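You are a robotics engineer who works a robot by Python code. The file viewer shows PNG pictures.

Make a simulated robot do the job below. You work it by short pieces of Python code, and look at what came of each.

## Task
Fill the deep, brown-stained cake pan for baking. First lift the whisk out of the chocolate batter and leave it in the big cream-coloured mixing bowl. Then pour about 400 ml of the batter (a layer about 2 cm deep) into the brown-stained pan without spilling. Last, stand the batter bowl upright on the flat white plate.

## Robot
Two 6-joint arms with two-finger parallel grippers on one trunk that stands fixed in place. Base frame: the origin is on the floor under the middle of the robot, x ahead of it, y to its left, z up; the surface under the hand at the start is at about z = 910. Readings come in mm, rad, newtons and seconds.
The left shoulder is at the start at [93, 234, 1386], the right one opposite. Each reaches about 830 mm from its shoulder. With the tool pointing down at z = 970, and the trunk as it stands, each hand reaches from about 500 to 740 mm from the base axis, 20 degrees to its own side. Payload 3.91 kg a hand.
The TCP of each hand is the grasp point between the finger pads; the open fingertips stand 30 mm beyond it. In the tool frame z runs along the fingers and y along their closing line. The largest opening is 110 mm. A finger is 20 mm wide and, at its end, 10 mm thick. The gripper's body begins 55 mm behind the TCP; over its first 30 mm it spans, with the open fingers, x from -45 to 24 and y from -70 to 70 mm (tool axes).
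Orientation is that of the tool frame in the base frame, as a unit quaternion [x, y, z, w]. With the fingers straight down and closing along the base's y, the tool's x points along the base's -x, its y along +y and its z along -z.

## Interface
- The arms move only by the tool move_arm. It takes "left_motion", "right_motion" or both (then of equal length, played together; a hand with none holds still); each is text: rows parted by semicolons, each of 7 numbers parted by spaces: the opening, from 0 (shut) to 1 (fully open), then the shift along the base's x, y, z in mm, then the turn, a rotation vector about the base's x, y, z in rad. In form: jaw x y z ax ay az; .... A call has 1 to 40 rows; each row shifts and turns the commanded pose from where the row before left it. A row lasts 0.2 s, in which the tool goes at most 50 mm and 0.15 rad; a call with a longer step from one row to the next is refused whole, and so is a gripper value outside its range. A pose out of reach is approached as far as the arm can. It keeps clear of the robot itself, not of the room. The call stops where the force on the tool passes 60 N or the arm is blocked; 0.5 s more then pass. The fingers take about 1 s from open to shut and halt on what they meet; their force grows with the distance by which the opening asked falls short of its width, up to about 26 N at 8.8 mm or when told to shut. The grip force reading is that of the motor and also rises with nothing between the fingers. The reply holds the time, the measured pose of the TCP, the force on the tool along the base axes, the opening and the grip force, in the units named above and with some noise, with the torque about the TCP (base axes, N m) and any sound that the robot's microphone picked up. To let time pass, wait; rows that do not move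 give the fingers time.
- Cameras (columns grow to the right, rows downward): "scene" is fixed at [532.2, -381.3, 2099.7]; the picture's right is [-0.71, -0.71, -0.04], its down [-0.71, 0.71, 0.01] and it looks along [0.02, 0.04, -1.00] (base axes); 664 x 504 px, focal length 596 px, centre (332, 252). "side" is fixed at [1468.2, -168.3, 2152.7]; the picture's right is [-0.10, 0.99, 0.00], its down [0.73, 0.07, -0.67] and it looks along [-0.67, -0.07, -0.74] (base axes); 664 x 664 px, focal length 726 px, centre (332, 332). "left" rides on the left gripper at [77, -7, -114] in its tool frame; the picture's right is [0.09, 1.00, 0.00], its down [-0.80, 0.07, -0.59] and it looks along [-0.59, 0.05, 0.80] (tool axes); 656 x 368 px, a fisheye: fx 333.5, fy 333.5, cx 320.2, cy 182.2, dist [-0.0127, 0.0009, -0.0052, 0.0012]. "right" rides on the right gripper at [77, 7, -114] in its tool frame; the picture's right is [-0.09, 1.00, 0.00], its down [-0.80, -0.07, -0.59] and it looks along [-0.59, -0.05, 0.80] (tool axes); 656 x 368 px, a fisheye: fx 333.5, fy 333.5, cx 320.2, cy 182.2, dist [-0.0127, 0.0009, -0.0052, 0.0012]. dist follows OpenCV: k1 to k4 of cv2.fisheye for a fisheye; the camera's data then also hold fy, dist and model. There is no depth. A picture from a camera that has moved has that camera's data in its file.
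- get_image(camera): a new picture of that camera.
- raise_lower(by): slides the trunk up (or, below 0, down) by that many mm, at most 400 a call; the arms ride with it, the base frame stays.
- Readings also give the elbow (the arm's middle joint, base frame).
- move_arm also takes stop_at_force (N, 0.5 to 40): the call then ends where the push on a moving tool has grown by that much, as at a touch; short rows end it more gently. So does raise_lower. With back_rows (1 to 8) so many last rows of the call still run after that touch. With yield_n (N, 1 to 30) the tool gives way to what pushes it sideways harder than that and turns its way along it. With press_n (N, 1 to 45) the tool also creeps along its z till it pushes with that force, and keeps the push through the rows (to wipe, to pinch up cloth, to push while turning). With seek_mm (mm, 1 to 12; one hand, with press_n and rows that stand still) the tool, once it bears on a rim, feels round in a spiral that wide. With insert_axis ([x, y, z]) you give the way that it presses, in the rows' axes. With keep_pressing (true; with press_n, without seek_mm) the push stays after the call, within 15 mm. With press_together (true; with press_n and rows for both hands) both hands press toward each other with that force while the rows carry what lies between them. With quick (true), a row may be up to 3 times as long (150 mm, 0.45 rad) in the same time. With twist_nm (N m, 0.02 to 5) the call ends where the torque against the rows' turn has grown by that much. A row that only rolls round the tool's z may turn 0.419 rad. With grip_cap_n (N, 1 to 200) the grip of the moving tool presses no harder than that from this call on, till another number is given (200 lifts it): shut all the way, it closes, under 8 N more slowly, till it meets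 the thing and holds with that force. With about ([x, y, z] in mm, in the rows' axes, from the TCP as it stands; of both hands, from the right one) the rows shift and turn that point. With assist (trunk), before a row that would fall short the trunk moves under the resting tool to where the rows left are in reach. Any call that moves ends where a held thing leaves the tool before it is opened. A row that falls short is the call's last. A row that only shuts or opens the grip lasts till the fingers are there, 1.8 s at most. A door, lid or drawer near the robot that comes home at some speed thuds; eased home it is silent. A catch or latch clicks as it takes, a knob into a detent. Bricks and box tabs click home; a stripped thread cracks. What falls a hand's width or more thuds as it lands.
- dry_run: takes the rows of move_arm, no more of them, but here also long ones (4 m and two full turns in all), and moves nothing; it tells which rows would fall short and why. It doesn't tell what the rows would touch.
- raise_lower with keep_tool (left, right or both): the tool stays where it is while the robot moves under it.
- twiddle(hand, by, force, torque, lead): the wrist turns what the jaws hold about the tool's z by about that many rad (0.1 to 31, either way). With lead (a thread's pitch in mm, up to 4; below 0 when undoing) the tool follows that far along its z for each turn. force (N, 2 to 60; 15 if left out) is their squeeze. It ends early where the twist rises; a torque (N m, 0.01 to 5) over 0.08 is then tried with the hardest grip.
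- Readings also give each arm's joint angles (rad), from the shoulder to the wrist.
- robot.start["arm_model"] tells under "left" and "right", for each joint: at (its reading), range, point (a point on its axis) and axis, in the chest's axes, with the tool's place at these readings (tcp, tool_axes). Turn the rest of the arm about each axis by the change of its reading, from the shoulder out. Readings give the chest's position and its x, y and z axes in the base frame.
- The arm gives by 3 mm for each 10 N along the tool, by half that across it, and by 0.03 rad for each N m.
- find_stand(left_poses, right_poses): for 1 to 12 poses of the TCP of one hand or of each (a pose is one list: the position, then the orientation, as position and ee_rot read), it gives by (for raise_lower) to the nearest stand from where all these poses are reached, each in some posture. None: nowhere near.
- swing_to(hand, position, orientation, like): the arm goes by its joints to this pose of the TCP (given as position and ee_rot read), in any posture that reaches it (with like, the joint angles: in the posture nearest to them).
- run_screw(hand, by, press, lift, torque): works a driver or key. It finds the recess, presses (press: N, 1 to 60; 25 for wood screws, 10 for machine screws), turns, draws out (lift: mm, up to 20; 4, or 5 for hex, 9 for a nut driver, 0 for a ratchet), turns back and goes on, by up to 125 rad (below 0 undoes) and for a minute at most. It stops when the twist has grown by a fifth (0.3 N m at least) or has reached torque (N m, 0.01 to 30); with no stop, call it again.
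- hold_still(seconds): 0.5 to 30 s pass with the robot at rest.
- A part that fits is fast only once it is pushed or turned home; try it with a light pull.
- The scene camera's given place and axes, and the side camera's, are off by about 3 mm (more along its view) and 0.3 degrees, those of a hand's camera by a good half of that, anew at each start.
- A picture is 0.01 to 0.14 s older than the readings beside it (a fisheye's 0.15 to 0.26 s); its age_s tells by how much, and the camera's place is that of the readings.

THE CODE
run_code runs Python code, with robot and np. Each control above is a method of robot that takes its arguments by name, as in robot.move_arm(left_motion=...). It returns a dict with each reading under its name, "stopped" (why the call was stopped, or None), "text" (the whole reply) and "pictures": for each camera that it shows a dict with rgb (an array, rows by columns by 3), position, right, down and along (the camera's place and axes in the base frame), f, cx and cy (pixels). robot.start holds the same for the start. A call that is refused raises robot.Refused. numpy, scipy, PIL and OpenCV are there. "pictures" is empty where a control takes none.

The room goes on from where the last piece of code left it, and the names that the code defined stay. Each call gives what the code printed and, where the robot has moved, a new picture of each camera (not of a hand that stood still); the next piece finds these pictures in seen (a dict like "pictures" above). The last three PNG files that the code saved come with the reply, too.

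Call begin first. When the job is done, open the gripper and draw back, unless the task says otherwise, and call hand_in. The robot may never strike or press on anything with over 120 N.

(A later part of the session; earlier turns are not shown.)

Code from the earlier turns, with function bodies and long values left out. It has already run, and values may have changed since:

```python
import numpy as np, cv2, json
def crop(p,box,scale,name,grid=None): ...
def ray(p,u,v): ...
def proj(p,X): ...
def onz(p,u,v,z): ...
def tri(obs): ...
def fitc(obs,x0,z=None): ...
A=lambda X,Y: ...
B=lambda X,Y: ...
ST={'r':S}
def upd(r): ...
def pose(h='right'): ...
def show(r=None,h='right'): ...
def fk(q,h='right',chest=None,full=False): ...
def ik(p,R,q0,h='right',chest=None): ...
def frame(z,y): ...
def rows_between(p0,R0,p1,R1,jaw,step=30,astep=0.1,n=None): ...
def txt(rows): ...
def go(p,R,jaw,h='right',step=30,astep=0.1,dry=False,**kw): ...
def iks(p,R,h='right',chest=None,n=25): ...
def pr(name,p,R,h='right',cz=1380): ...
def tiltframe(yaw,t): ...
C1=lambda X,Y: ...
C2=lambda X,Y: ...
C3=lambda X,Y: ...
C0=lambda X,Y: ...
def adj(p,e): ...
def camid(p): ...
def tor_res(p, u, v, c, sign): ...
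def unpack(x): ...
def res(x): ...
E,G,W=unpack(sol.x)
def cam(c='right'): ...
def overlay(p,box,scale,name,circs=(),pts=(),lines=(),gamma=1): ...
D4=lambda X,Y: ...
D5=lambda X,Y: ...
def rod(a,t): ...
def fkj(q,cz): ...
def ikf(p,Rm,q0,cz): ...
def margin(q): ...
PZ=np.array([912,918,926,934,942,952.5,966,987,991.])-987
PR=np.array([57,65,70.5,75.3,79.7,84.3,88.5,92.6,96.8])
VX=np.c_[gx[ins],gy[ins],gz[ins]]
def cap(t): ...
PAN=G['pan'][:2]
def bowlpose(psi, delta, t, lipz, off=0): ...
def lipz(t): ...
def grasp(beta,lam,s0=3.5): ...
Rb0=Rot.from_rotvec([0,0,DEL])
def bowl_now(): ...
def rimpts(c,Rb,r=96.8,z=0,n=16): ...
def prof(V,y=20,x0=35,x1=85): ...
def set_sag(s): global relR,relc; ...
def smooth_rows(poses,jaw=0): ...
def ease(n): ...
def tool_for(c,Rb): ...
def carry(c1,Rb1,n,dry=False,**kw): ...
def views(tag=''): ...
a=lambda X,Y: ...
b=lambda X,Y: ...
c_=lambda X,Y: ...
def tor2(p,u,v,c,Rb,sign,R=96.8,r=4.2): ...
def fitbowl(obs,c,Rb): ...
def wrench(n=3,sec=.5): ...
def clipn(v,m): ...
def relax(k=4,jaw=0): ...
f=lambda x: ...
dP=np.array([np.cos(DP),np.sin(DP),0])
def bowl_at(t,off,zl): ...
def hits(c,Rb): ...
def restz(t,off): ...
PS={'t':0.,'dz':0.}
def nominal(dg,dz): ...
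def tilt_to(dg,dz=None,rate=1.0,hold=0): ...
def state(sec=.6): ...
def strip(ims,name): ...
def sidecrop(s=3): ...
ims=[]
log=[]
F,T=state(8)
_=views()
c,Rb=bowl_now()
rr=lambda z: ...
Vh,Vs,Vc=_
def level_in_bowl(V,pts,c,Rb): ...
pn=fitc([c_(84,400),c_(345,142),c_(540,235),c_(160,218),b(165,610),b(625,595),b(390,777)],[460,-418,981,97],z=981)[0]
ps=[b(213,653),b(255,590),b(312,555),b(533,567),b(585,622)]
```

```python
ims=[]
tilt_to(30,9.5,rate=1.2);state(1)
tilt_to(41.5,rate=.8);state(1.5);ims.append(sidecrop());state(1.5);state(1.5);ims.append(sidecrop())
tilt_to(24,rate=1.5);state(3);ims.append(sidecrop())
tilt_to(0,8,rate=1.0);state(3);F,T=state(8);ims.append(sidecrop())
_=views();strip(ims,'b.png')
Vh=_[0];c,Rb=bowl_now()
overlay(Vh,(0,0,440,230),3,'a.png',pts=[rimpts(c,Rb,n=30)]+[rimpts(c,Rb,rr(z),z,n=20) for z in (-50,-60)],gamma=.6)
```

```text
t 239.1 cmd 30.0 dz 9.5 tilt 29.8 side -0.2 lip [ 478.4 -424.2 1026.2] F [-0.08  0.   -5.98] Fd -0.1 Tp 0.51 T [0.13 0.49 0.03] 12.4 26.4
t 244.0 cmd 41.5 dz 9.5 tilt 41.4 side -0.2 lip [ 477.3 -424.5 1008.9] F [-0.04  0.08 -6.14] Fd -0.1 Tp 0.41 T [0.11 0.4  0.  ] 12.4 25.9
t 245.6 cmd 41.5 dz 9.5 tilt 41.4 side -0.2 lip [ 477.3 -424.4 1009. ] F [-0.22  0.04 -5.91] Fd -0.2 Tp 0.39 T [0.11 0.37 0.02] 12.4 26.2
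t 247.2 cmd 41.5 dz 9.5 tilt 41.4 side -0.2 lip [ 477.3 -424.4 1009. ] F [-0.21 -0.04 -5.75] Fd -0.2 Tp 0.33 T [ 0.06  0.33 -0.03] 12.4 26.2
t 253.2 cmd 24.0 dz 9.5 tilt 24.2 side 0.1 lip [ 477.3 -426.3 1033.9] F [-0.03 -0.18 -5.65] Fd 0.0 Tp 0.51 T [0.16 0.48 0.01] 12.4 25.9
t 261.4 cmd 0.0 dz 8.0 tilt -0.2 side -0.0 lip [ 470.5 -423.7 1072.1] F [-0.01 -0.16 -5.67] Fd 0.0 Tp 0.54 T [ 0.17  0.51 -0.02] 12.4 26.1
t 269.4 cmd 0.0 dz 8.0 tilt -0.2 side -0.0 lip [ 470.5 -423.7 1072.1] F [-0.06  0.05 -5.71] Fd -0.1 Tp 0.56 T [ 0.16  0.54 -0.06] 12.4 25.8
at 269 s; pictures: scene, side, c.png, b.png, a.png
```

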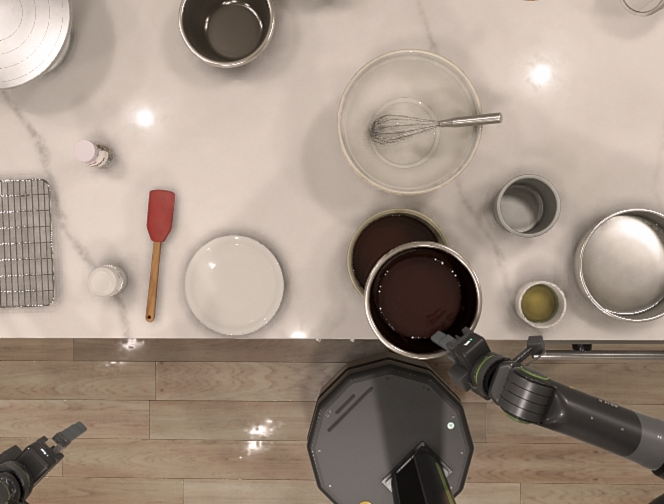

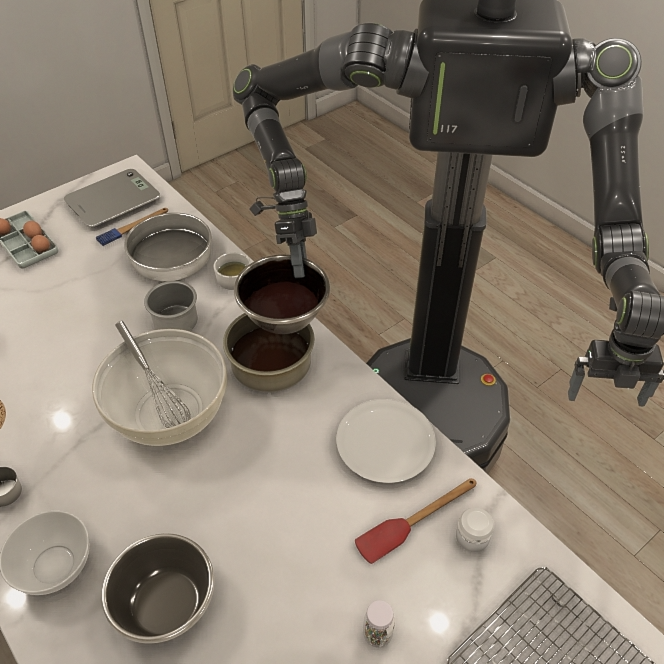

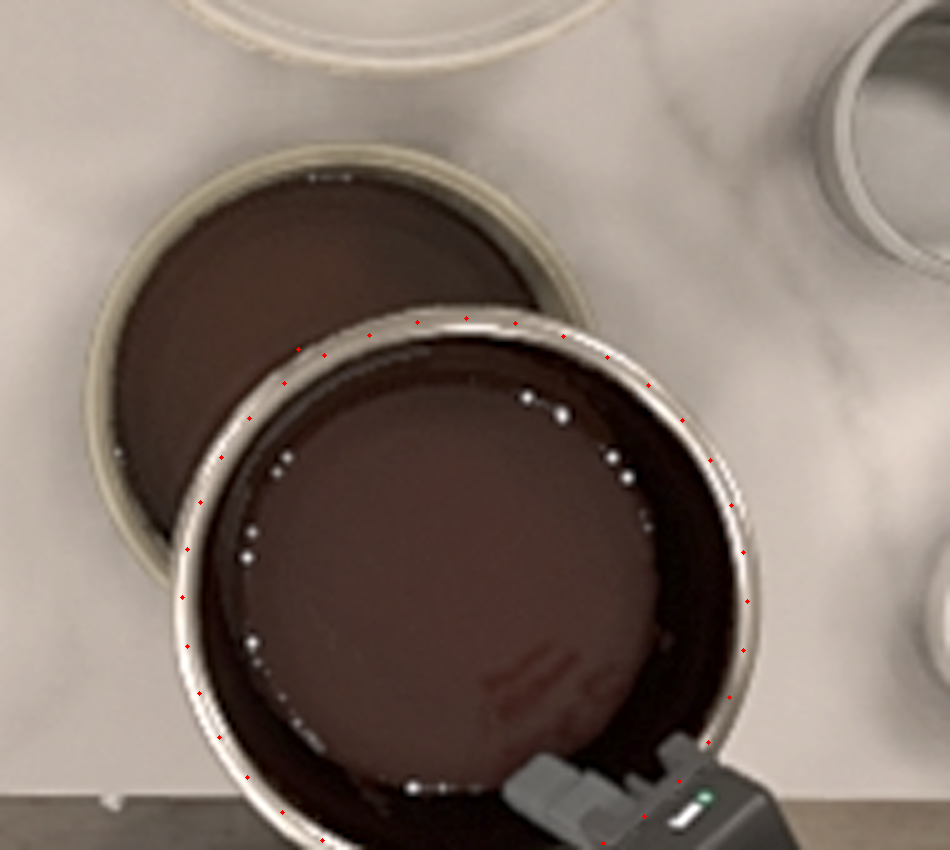

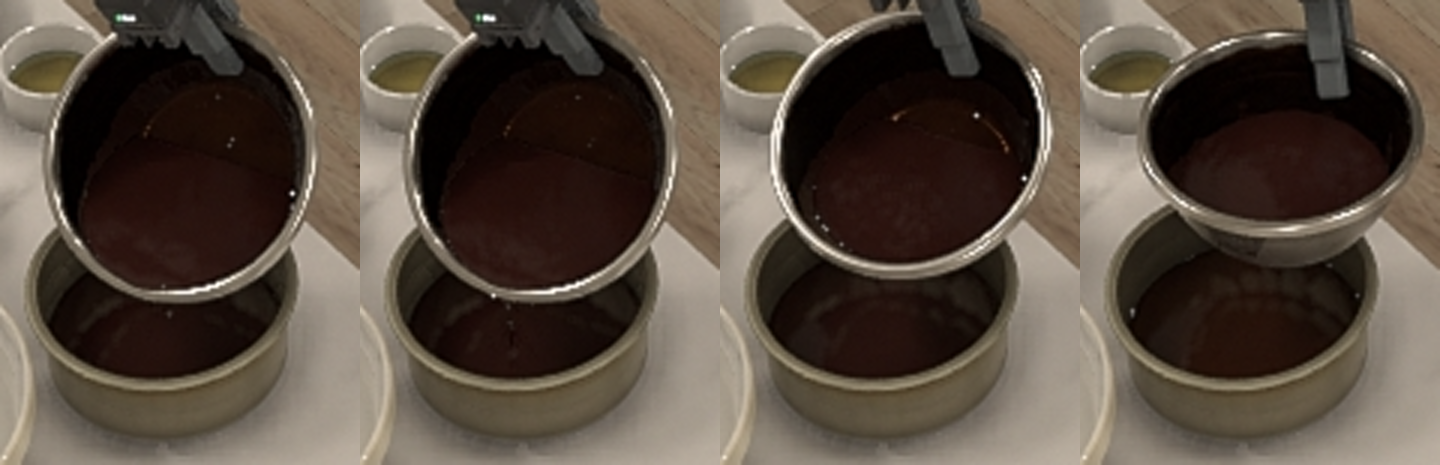

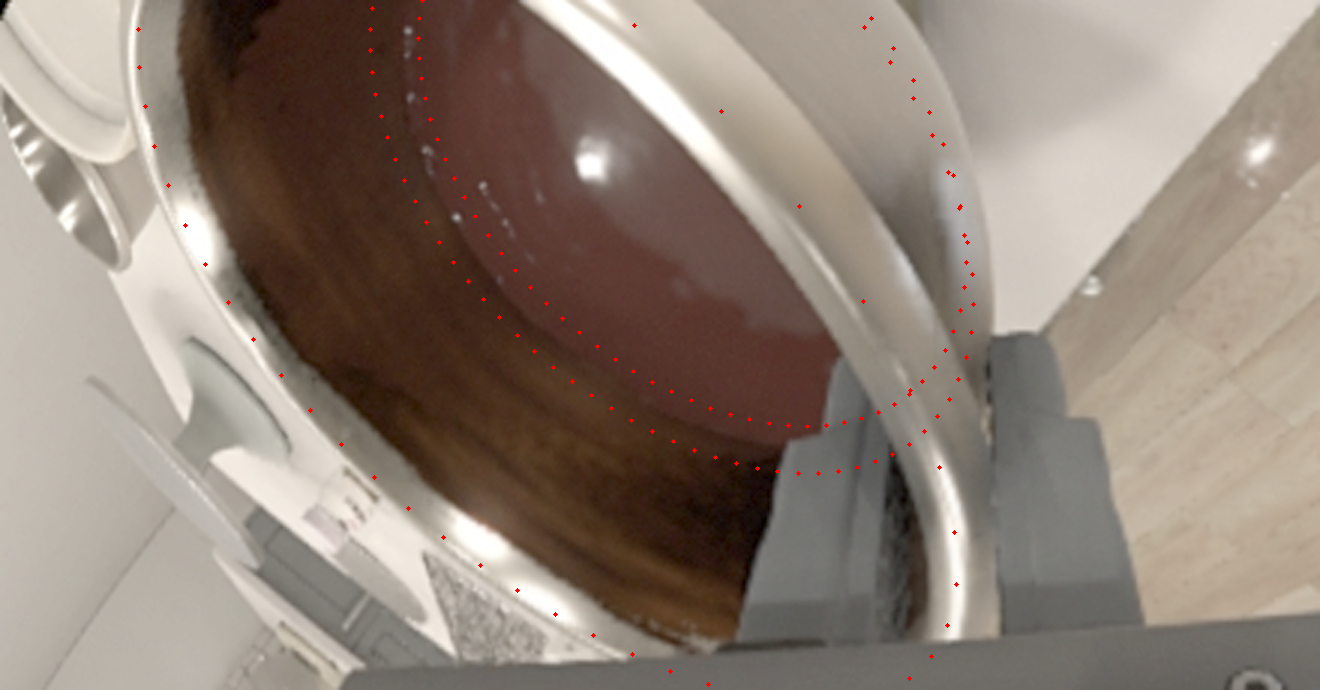

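```python
def handcrop(): return cv2.resize(np.ascontiguousarray(cam()['rgb'][0:230,20:360]),None,fx=1.3,fy=1.3)
ims=[handcrop()]
c,Rb=bowl_now();PL=G['plate'][:2]
print(carry(np.r_[PL,1084.],Rb0,30,dry=True))
for tgt,n in [(c+[8,4,14],6),(np.array([465,-305,1086.]),18),(np.array([560,-222,1080.]),18)]:
    carry(tgt,Rb0,n);F,T=wrench(1);print(bowl_now()[0],F,T,ST['r']['right_opening'],ST['r']['right_gripper_force'],ST['r']['stopped'])
    if abs(ST['r']['right_opening']-12.4)>.4 or F[2]>-5 or ST['r']['stopped']: break
    if n>6: ims.append(handcrop())
strip(ims,'a.png')
crop(cam('scene'),(170,170,520,360),4,'c.png')
```

```text
every row is in reach
[ 387.399 -388.32  1085.222] [-0.04 -0.19 -5.77] [0.15 0.48 0.  ] 12.4 26.1 None
[ 465.198 -305.05  1085.809] [ 0.05  0.02 -5.49] [0.13 0.53 0.  ] 12.4 26.1 None
[ 558.782 -220.83  1080.446] [ 0.1  -0.06 -5.47] [0.16 0.49 0.04] 12.4 26.2 None
at 281 s; pictures: scene, right, side, a.png, c.png
```

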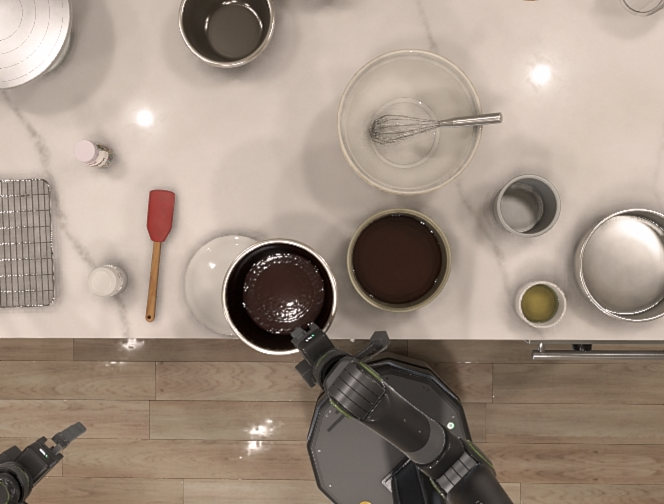

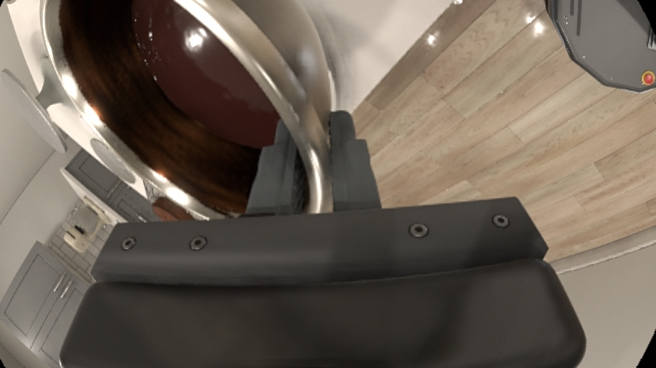

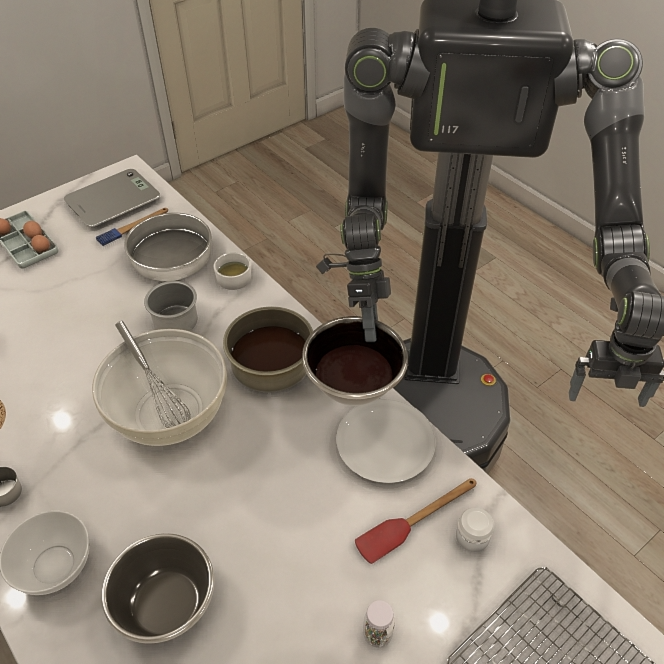

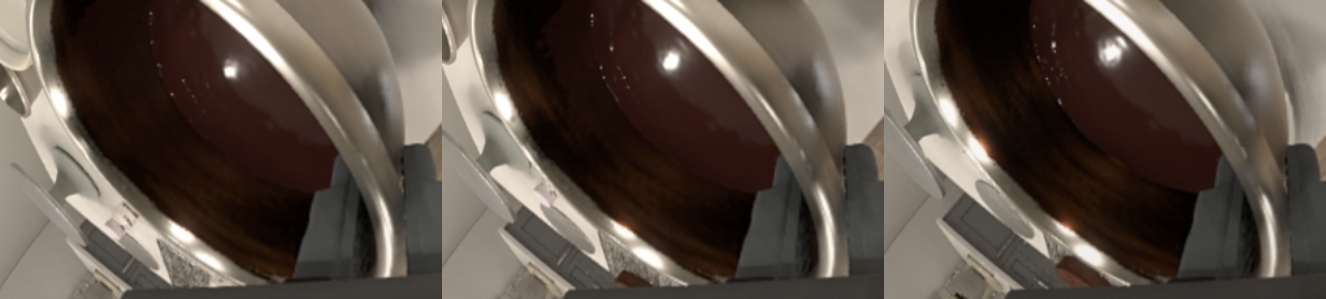

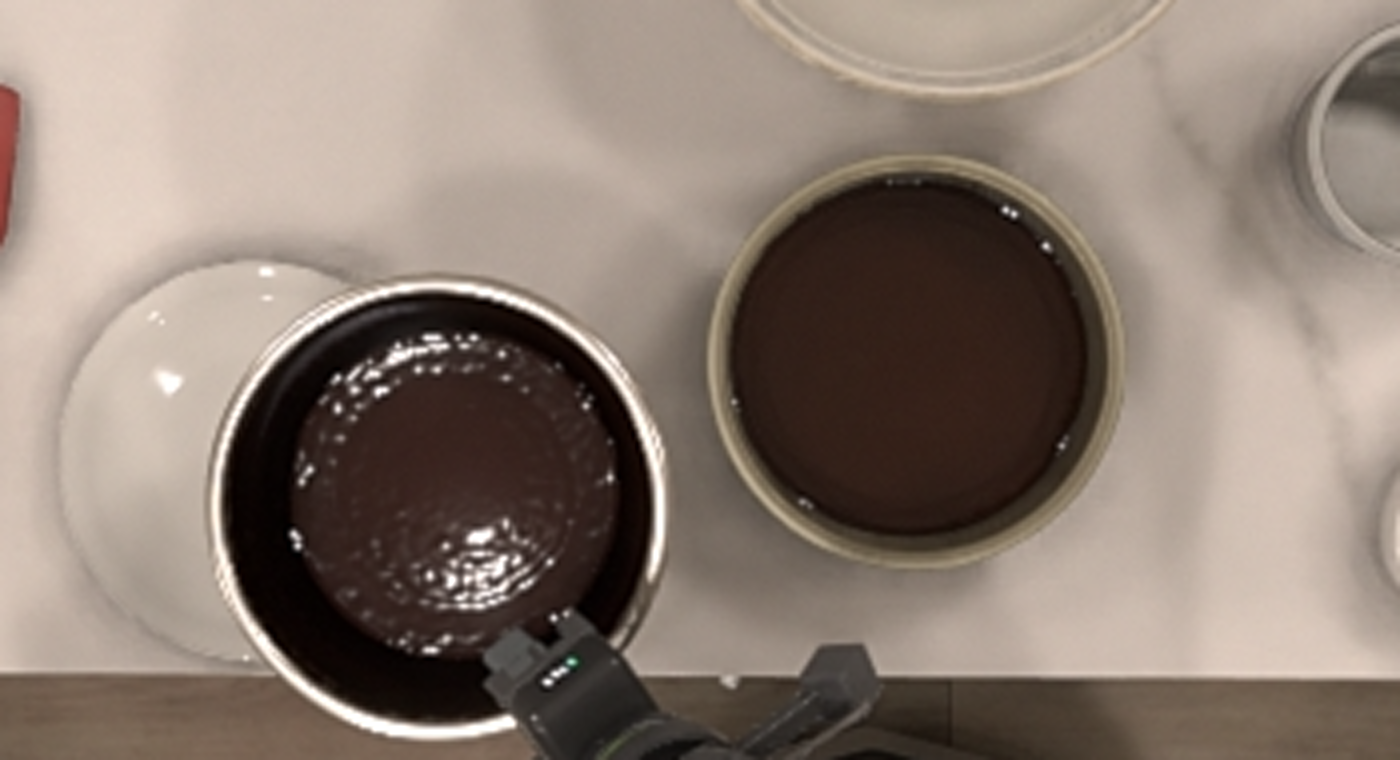

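```python
carry(np.r_[PL,1030.],Rb0,20);F,T=wrench(1);print(bowl_now()[0],bowl_now()[1].apply([0,0,1]),F,T,ST['r']['right_opening'],ST['r']['stopped'])
carry(np.r_[PL,1008.],Rb0,8);F,T=wrench(1);print(bowl_now()[0],bowl_now()[1].apply([0,0,1]),F,T,ST['r']['right_opening'],ST['r']['stopped'])
if F[2]<-4.8:
    upd(robot.move_arm(right_motion='; '.join(['0 0 0 -1.2 0 0 0']*18),stop_at_force=2.5));show()
F,T=wrench(2);print(bowl_now()[0],bowl_now()[1].apply([0,0,1]),F,T)
overlay(cam('side'),(310,340,470,500),5,'b.png',[G['plate']],pts=[rimpts(*bowl_now(),n=40)])
overlay(cam('scene'),(160,210,320,360),5,'c.png',[G['plate']],pts=[rimpts(*bowl_now(),n=40)])
```

```text
[ 642.082 -149.53  1031.146] [-0.001  0.003  1.   ] [ 0.17  0.08 -5.79] [0.15 0.5  0.02] 12.4 None
[ 640.51  -150.751 1006.862] [0.004 0.002 1.   ] [ 0.04  0.18 -5.86] [0.15 0.5  0.03] 12.4 None
t 290.8 stop stopped in row 11 (right hand): the force on the tool changed by as much as was asked; the commanded pose now lies on the row's line, as far along as the tool got p [550.8, -125.7, 991.0] z [ 0.481  0.169 -0.86 ] y [-0.868  0.23  -0.44 ] F [-0.1, -0.8, -5.3] T [0.15, 0.37, -0.03] open 12.4 g 26.3 q [0.204, -0.169, 0.0, 1.614, -0.012, -1.293, -1.339] elb [169.2, -172.6, 1104.1] chest [7.6, -0.6, 1438.9]
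[ 640.064 -151.067  996.368] [ 0.001 -0.001  1.   ] [ 0.195 -0.445 -5.2  ] [ 0.16  0.4  -0.02]
at 292 s; pictures: scene, right, side, b.png, c.png
```

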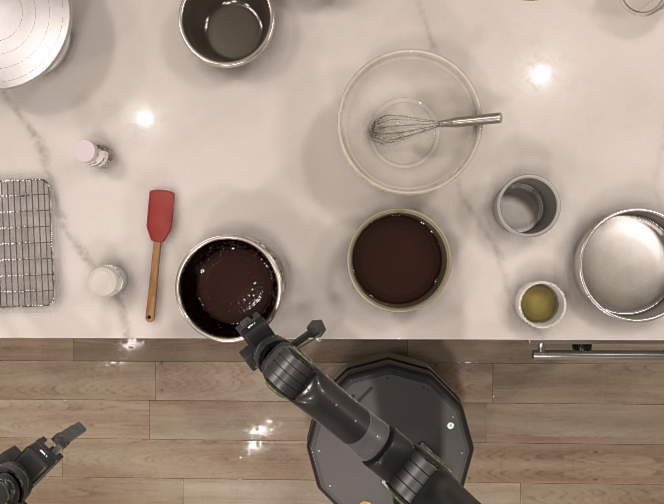

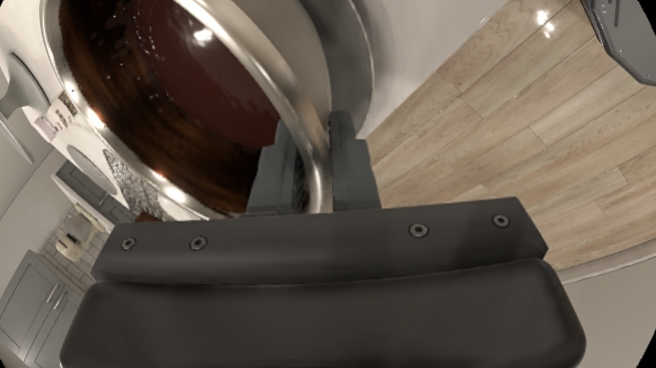

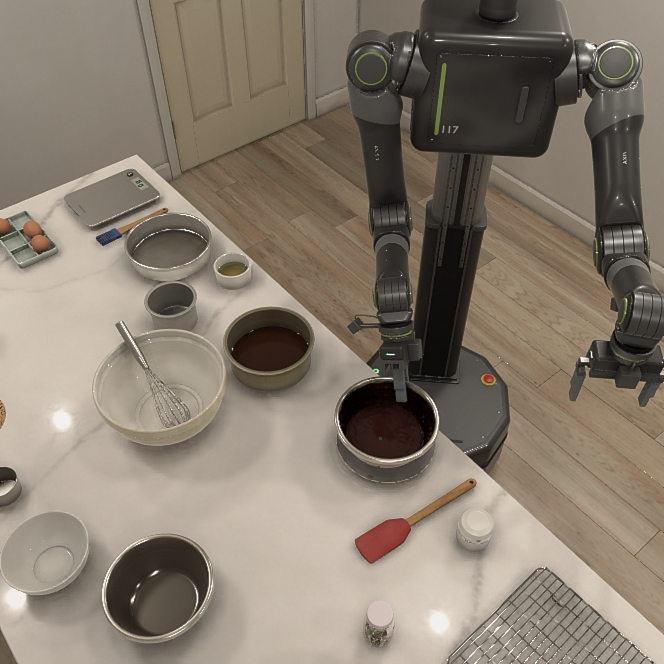

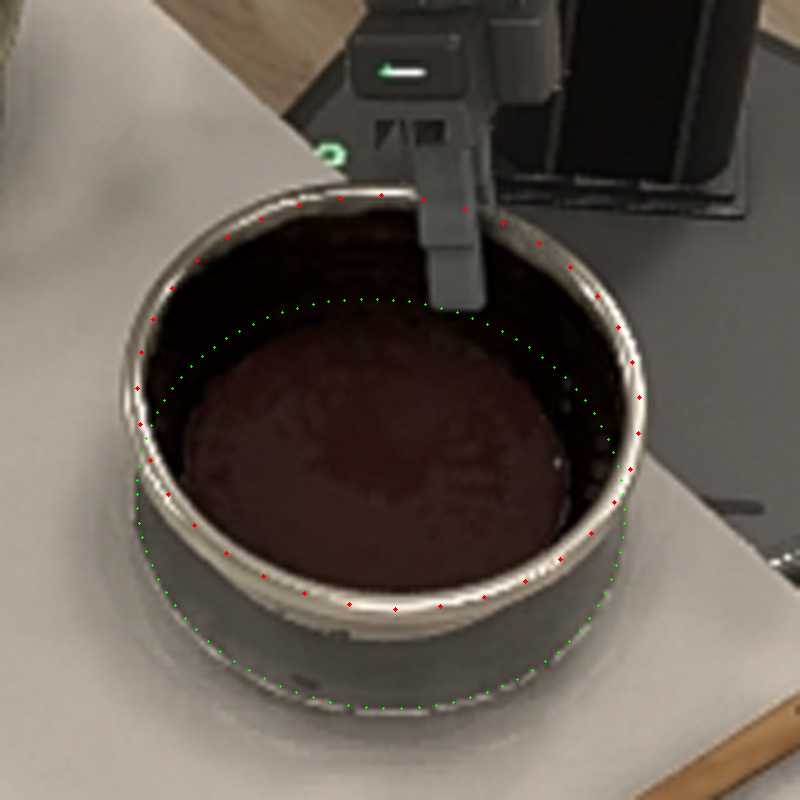

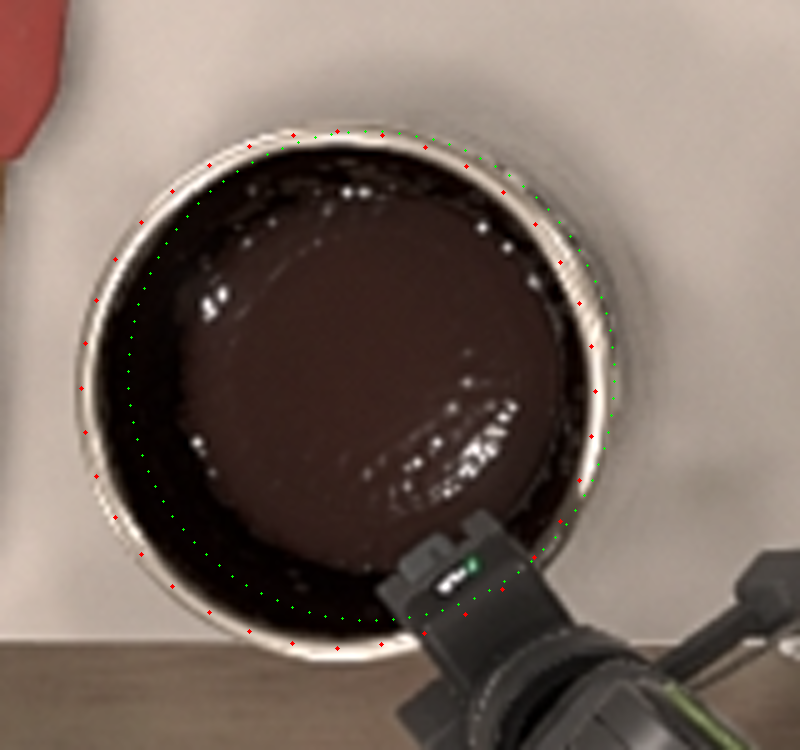

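```python
for i in range(6):
    upd(robot.move_arm(right_motion='0 0 0 -.5 0 0 0; 0 0 0 -.5 0 0 0'));F,T=wrench(1);print(F,T,ST['r']['right_position'])
    if F[2]>-1: break
if F[2]>-2:
    upd(robot.move_arm(right_motion='0.15 0 0 0 0 0 0; 0.15 0 0 0 0 0 0; 0.25 0 0 0 0 0 0; 0.33 0 0 0 0 0 0'));show();print(wrench(1))
    p,R=pose();go(p-R.apply([0,0,60]),R,.33,step=5,stop_at_force=3);show()
    p,R=pose();go(p+[-20,0,70],R,.33,step=15);show()
```

```text
[-0.41  0.67 -2.85] [0.28 0.2  0.06] [550.8, -125.5, 989.3]
[ 1.6  -0.05 -2.  ] [ 0.18  0.1  -0.05] [550.4, -125.3, 989.0]
[ 1.01  0.77 -0.69] [0.33 0.16 0.04] [550.3, -125.7, 988.9]
t 298.9 stop None p [550.0, -126.8, 988.4] z [ 0.488  0.178 -0.855] y [-0.865  0.231 -0.445] F [0.6, -0.6, -0.8] T [-0.01, 0.0, 0.0] open 35.8 g 0.1 q [0.197, -0.162, 0.0, 1.614, 0.003, -1.279, -1.342] elb [165.6, -178.0, 1104.2] chest [6.1, 1.2, 1440.6]
(array([ 0.18, -0.07,  0.14]), array([-0.01, -0.02,  0.  ]))
t 302.4 stop None p [519.9, -137.0, 1038.5] z [ 0.482  0.168 -0.86 ] y [-0.868  0.229 -0.441] F [-0.5, -0.1, 0.2] T [-0.01, 0.01, 0.01] open 35.8 g 0.1 q [0.154, -0.187, 0.0, 1.848, -0.021, -1.48, -1.367] elb [151.9, -166.6, 1104.2] chest [5.4, 0.6, 1440.9]
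t 303.5 stop None p [506.3, -137.0, 1080.0] z [ 0.482  0.168 -0.86 ] y [-0.868  0.229 -0.441] F [0.5, -0.9, -0.5] T [-0.01, 0.01, -0.01] open 35.8 g 0.0 q [0.171, -0.209, 0.0, 1.983, -0.044, -1.632, -1.372] elb [153.3, -158.5, 1106.0] chest [5.5, 0.5, 1440.8]
at 303 s; pictures: scene, right, side
```

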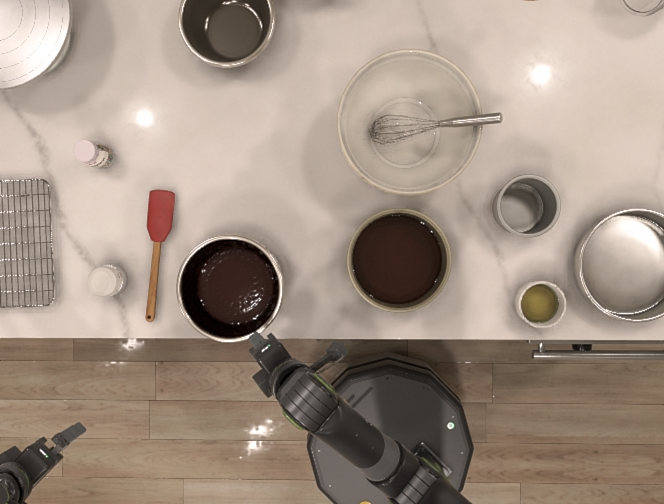

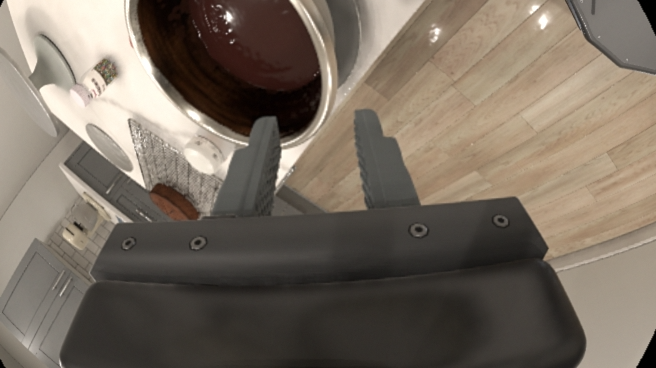

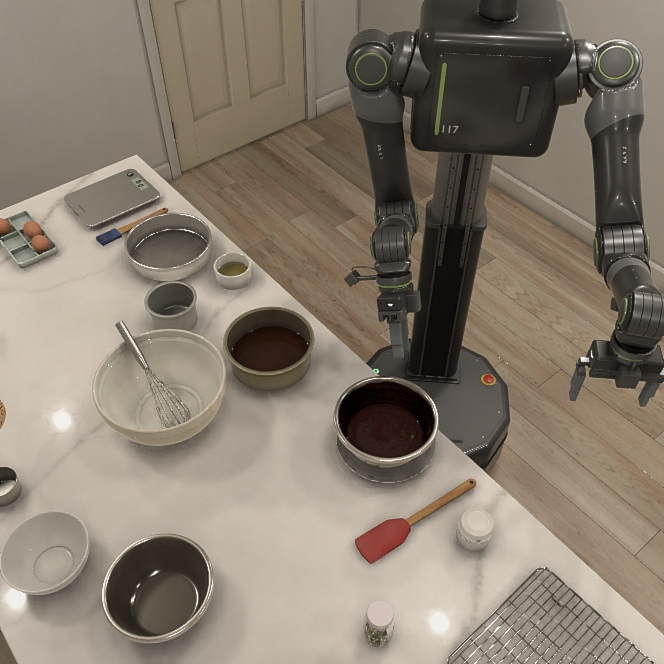

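```python
p,R=pose();go([450,-200,1100],R,1,step=20)
Rl=tiltframe(-.5,.33);t=go([355,-340,1085],Rl,1,dry=True)['text'];print(t)
if 'every row' in t:
    go([355,-340,1085],Rl,1,step=20,astep=.08);show()
robot.hold_still(seconds=3)
V=cam();pn3=[pn[0],pn[1],981.2,95.7]
overlay(V,(130,0,520,230),3,'a.png',[pn3,[pn[0],pn[1],913,86.4],[pn[0],pn[1],931,87]],gamma=.7)
crop(cam('side'),(80,290,480,560),3,'b.png')
s=cam('scene');crop(s,(160,30,520,350),3,'c.png')
```

```text
every row is in reach
t 310.3 stop None p [355.8, -340.8, 1084.8] z [ 0.288 -0.164 -0.944] y [ 0.484  0.875 -0.004] F [0.2, 0.1, 0.6] T [-0.04, 0.02, 0.02] open 110.1 g 0.0 q [-0.124, 0.424, 0.0, 2.347, 0.25, -1.904, 0.707] elb [54.0, -380.2, 1121.4] chest [5.7, -0.5, 1440.4]
at 313 s; pictures: scene, right, side, a.png, b.png, c.png
```

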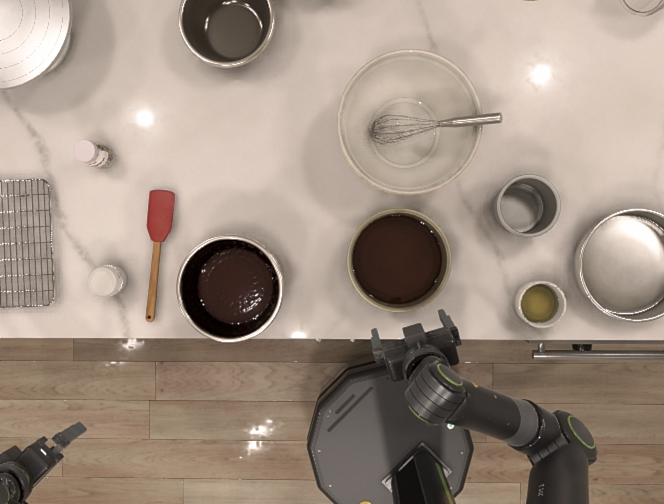

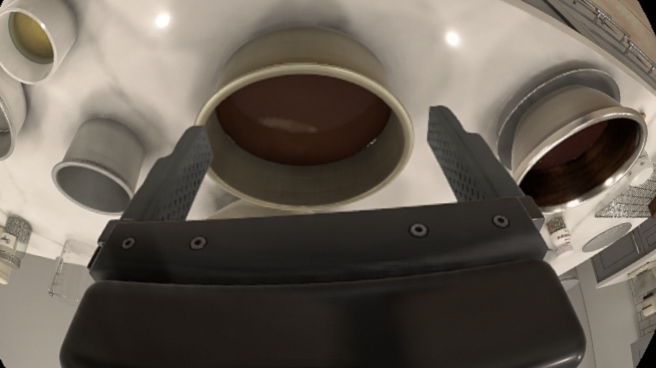

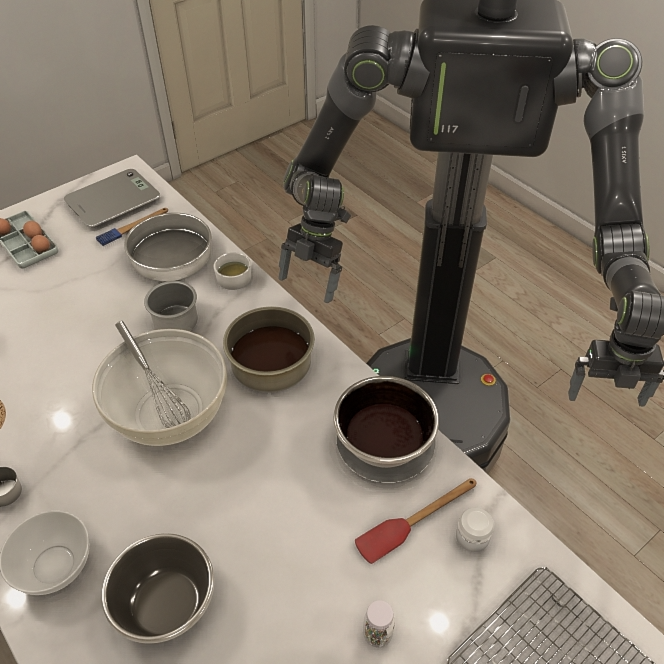

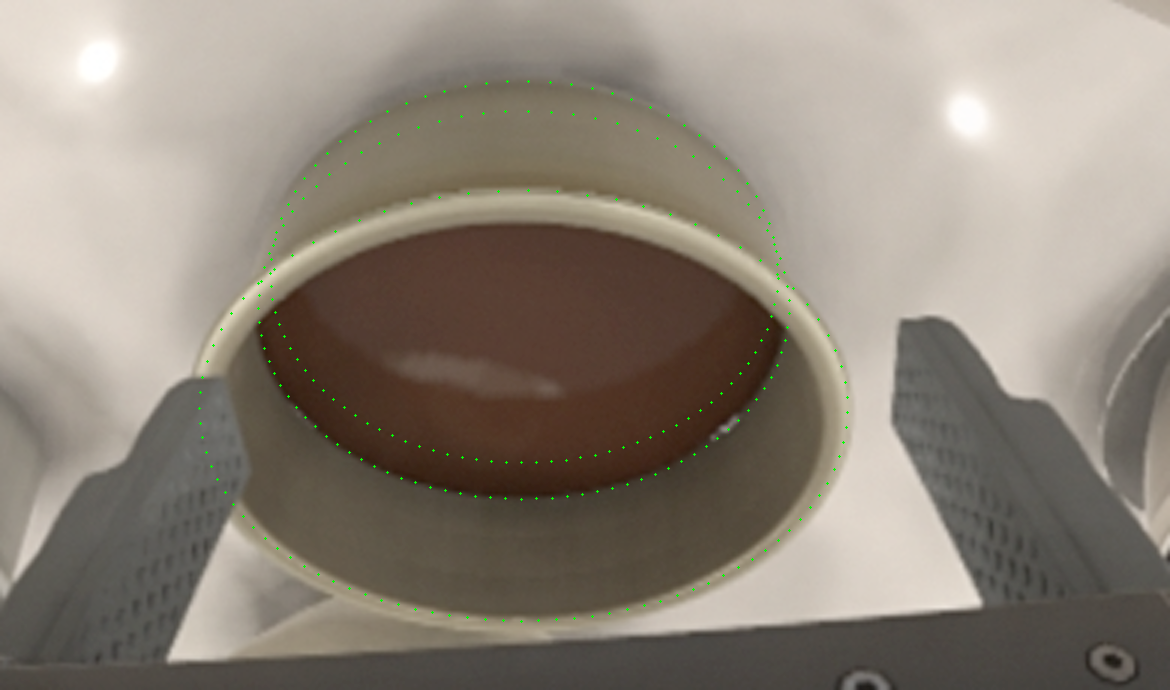

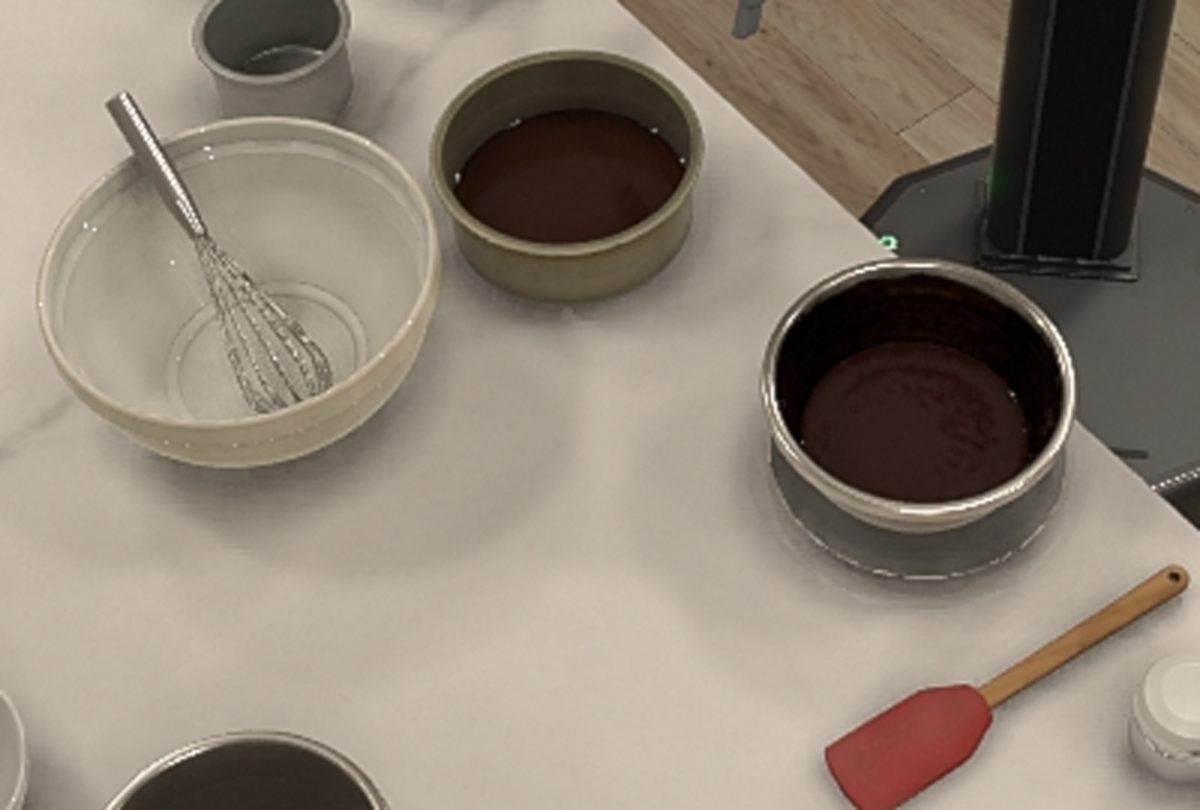

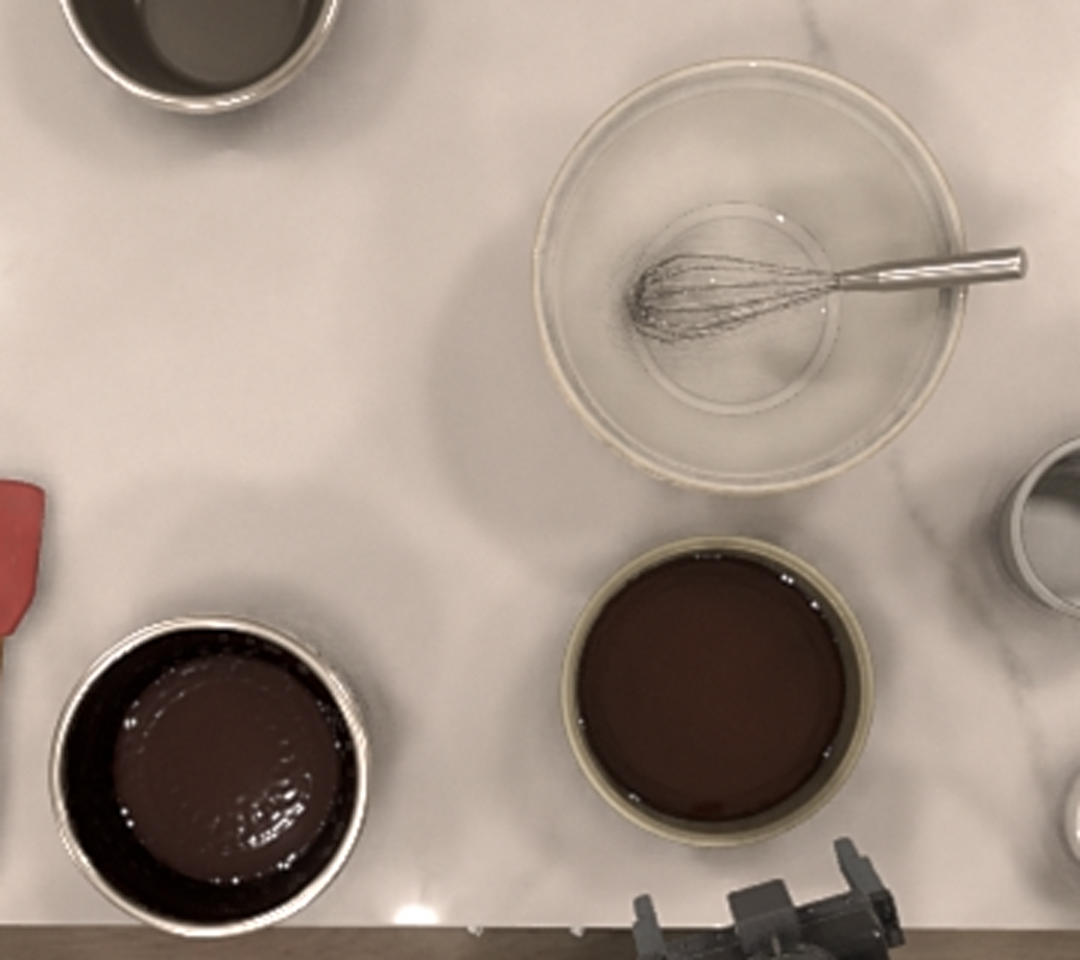

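```python
R2=tiltframe(-.4,.7);t=go([375,-320,1170],R2,1,dry=True)['text'];print(t)
if 'every row' in t: go([375,-320,1170],R2,1,step=15,astep=.06)
show();upd(robot.hold_still(seconds=2))['stopped']
```

```text
right hand would fall short: row 3, 4 (row 3: joint 3 at its end (1 is at the shoulder); short by 6.0 mm and 0.017 rad; no clear posture reaches the last pose from here; it does with the tool turned by [-0.192, 0.07, -0.175] rad about the base axes; with assist the robot looks for a place from which the rows are in reach)
t 310.3 stop None p [355.8, -340.8, 1084.8] z [ 0.288 -0.164 -0.944] y [ 0.484  0.875 -0.004] F [0.2, 0.1, 0.6] T [-0.04, 0.02, 0.02] open 110.1 g 0.0 q [-0.124, 0.424, 0.0, 2.347, 0.25, -1.904, 0.707] elb [54.0, -380.2, 1121.4] chest [5.7, -0.5, 1440.4]
at 315 s; pictures: scene, side
```

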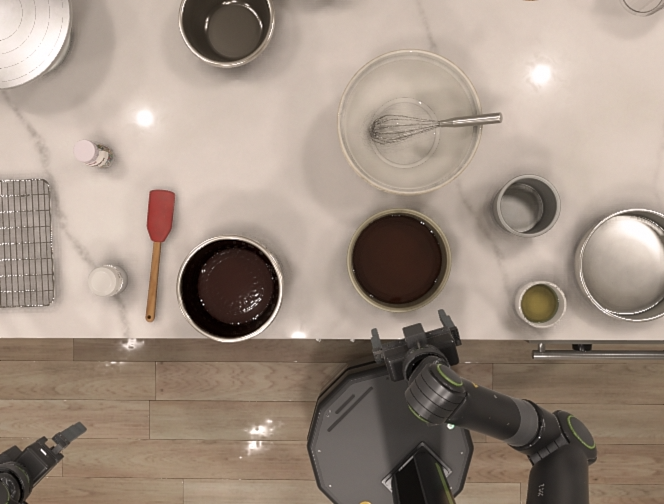

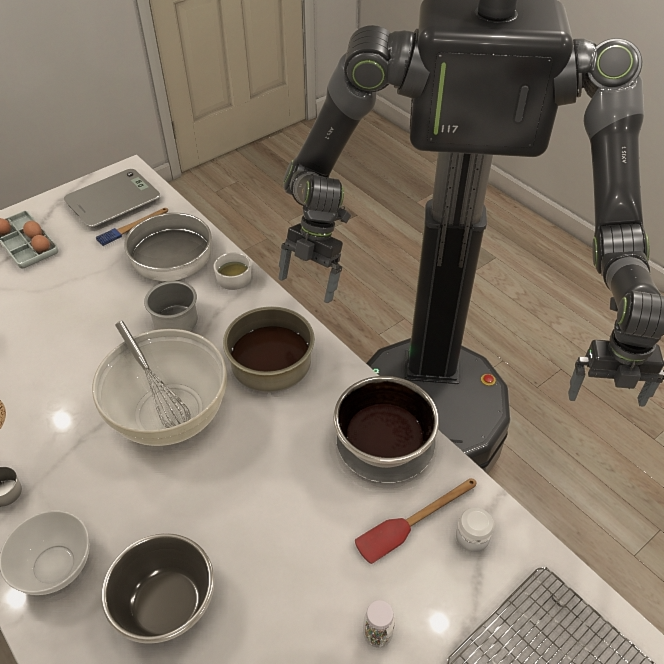

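```python
for tp,R2 in [([470,-290,1200],tiltframe(-.3,.65)),([500,-290,1200],tiltframe(-.2,.7))]:
    t=go(tp,R2,1,dry=True)['text'];print(t)
    if 'every row' in t:
        go(tp,R2,1,step=15,astep=.06);break
show();upd(robot.hold_still(seconds=2))['stopped']
```

```text
every row is in reach
t 318.2 stop None p [469.6, -288.5, 1199.0] z [ 0.574 -0.173 -0.8  ] y [0.295 0.956 0.004] F [0.2, -0.7, -0.6] T [-0.03, 0.0, -0.02] open 110.1 g 0.0 q [0.264, 0.234, 0.0, 2.365, 0.012, -2.012, 0.391] elb [196.1, -312.8, 1116.9] chest [6.4, -0.4, 1441.6]
at 320 s; pictures: scene, right, side
```

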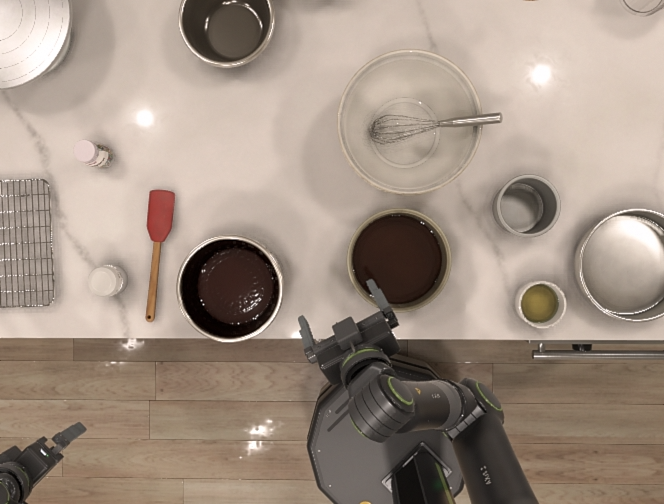

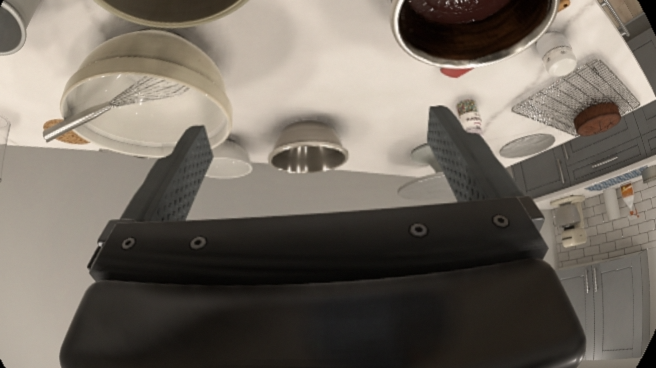

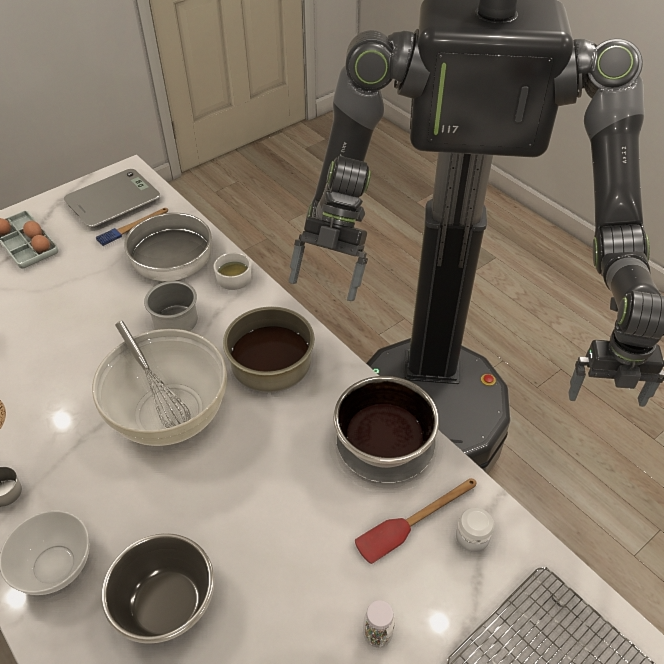

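Request:
hand_in()

```text
Handed in.
```

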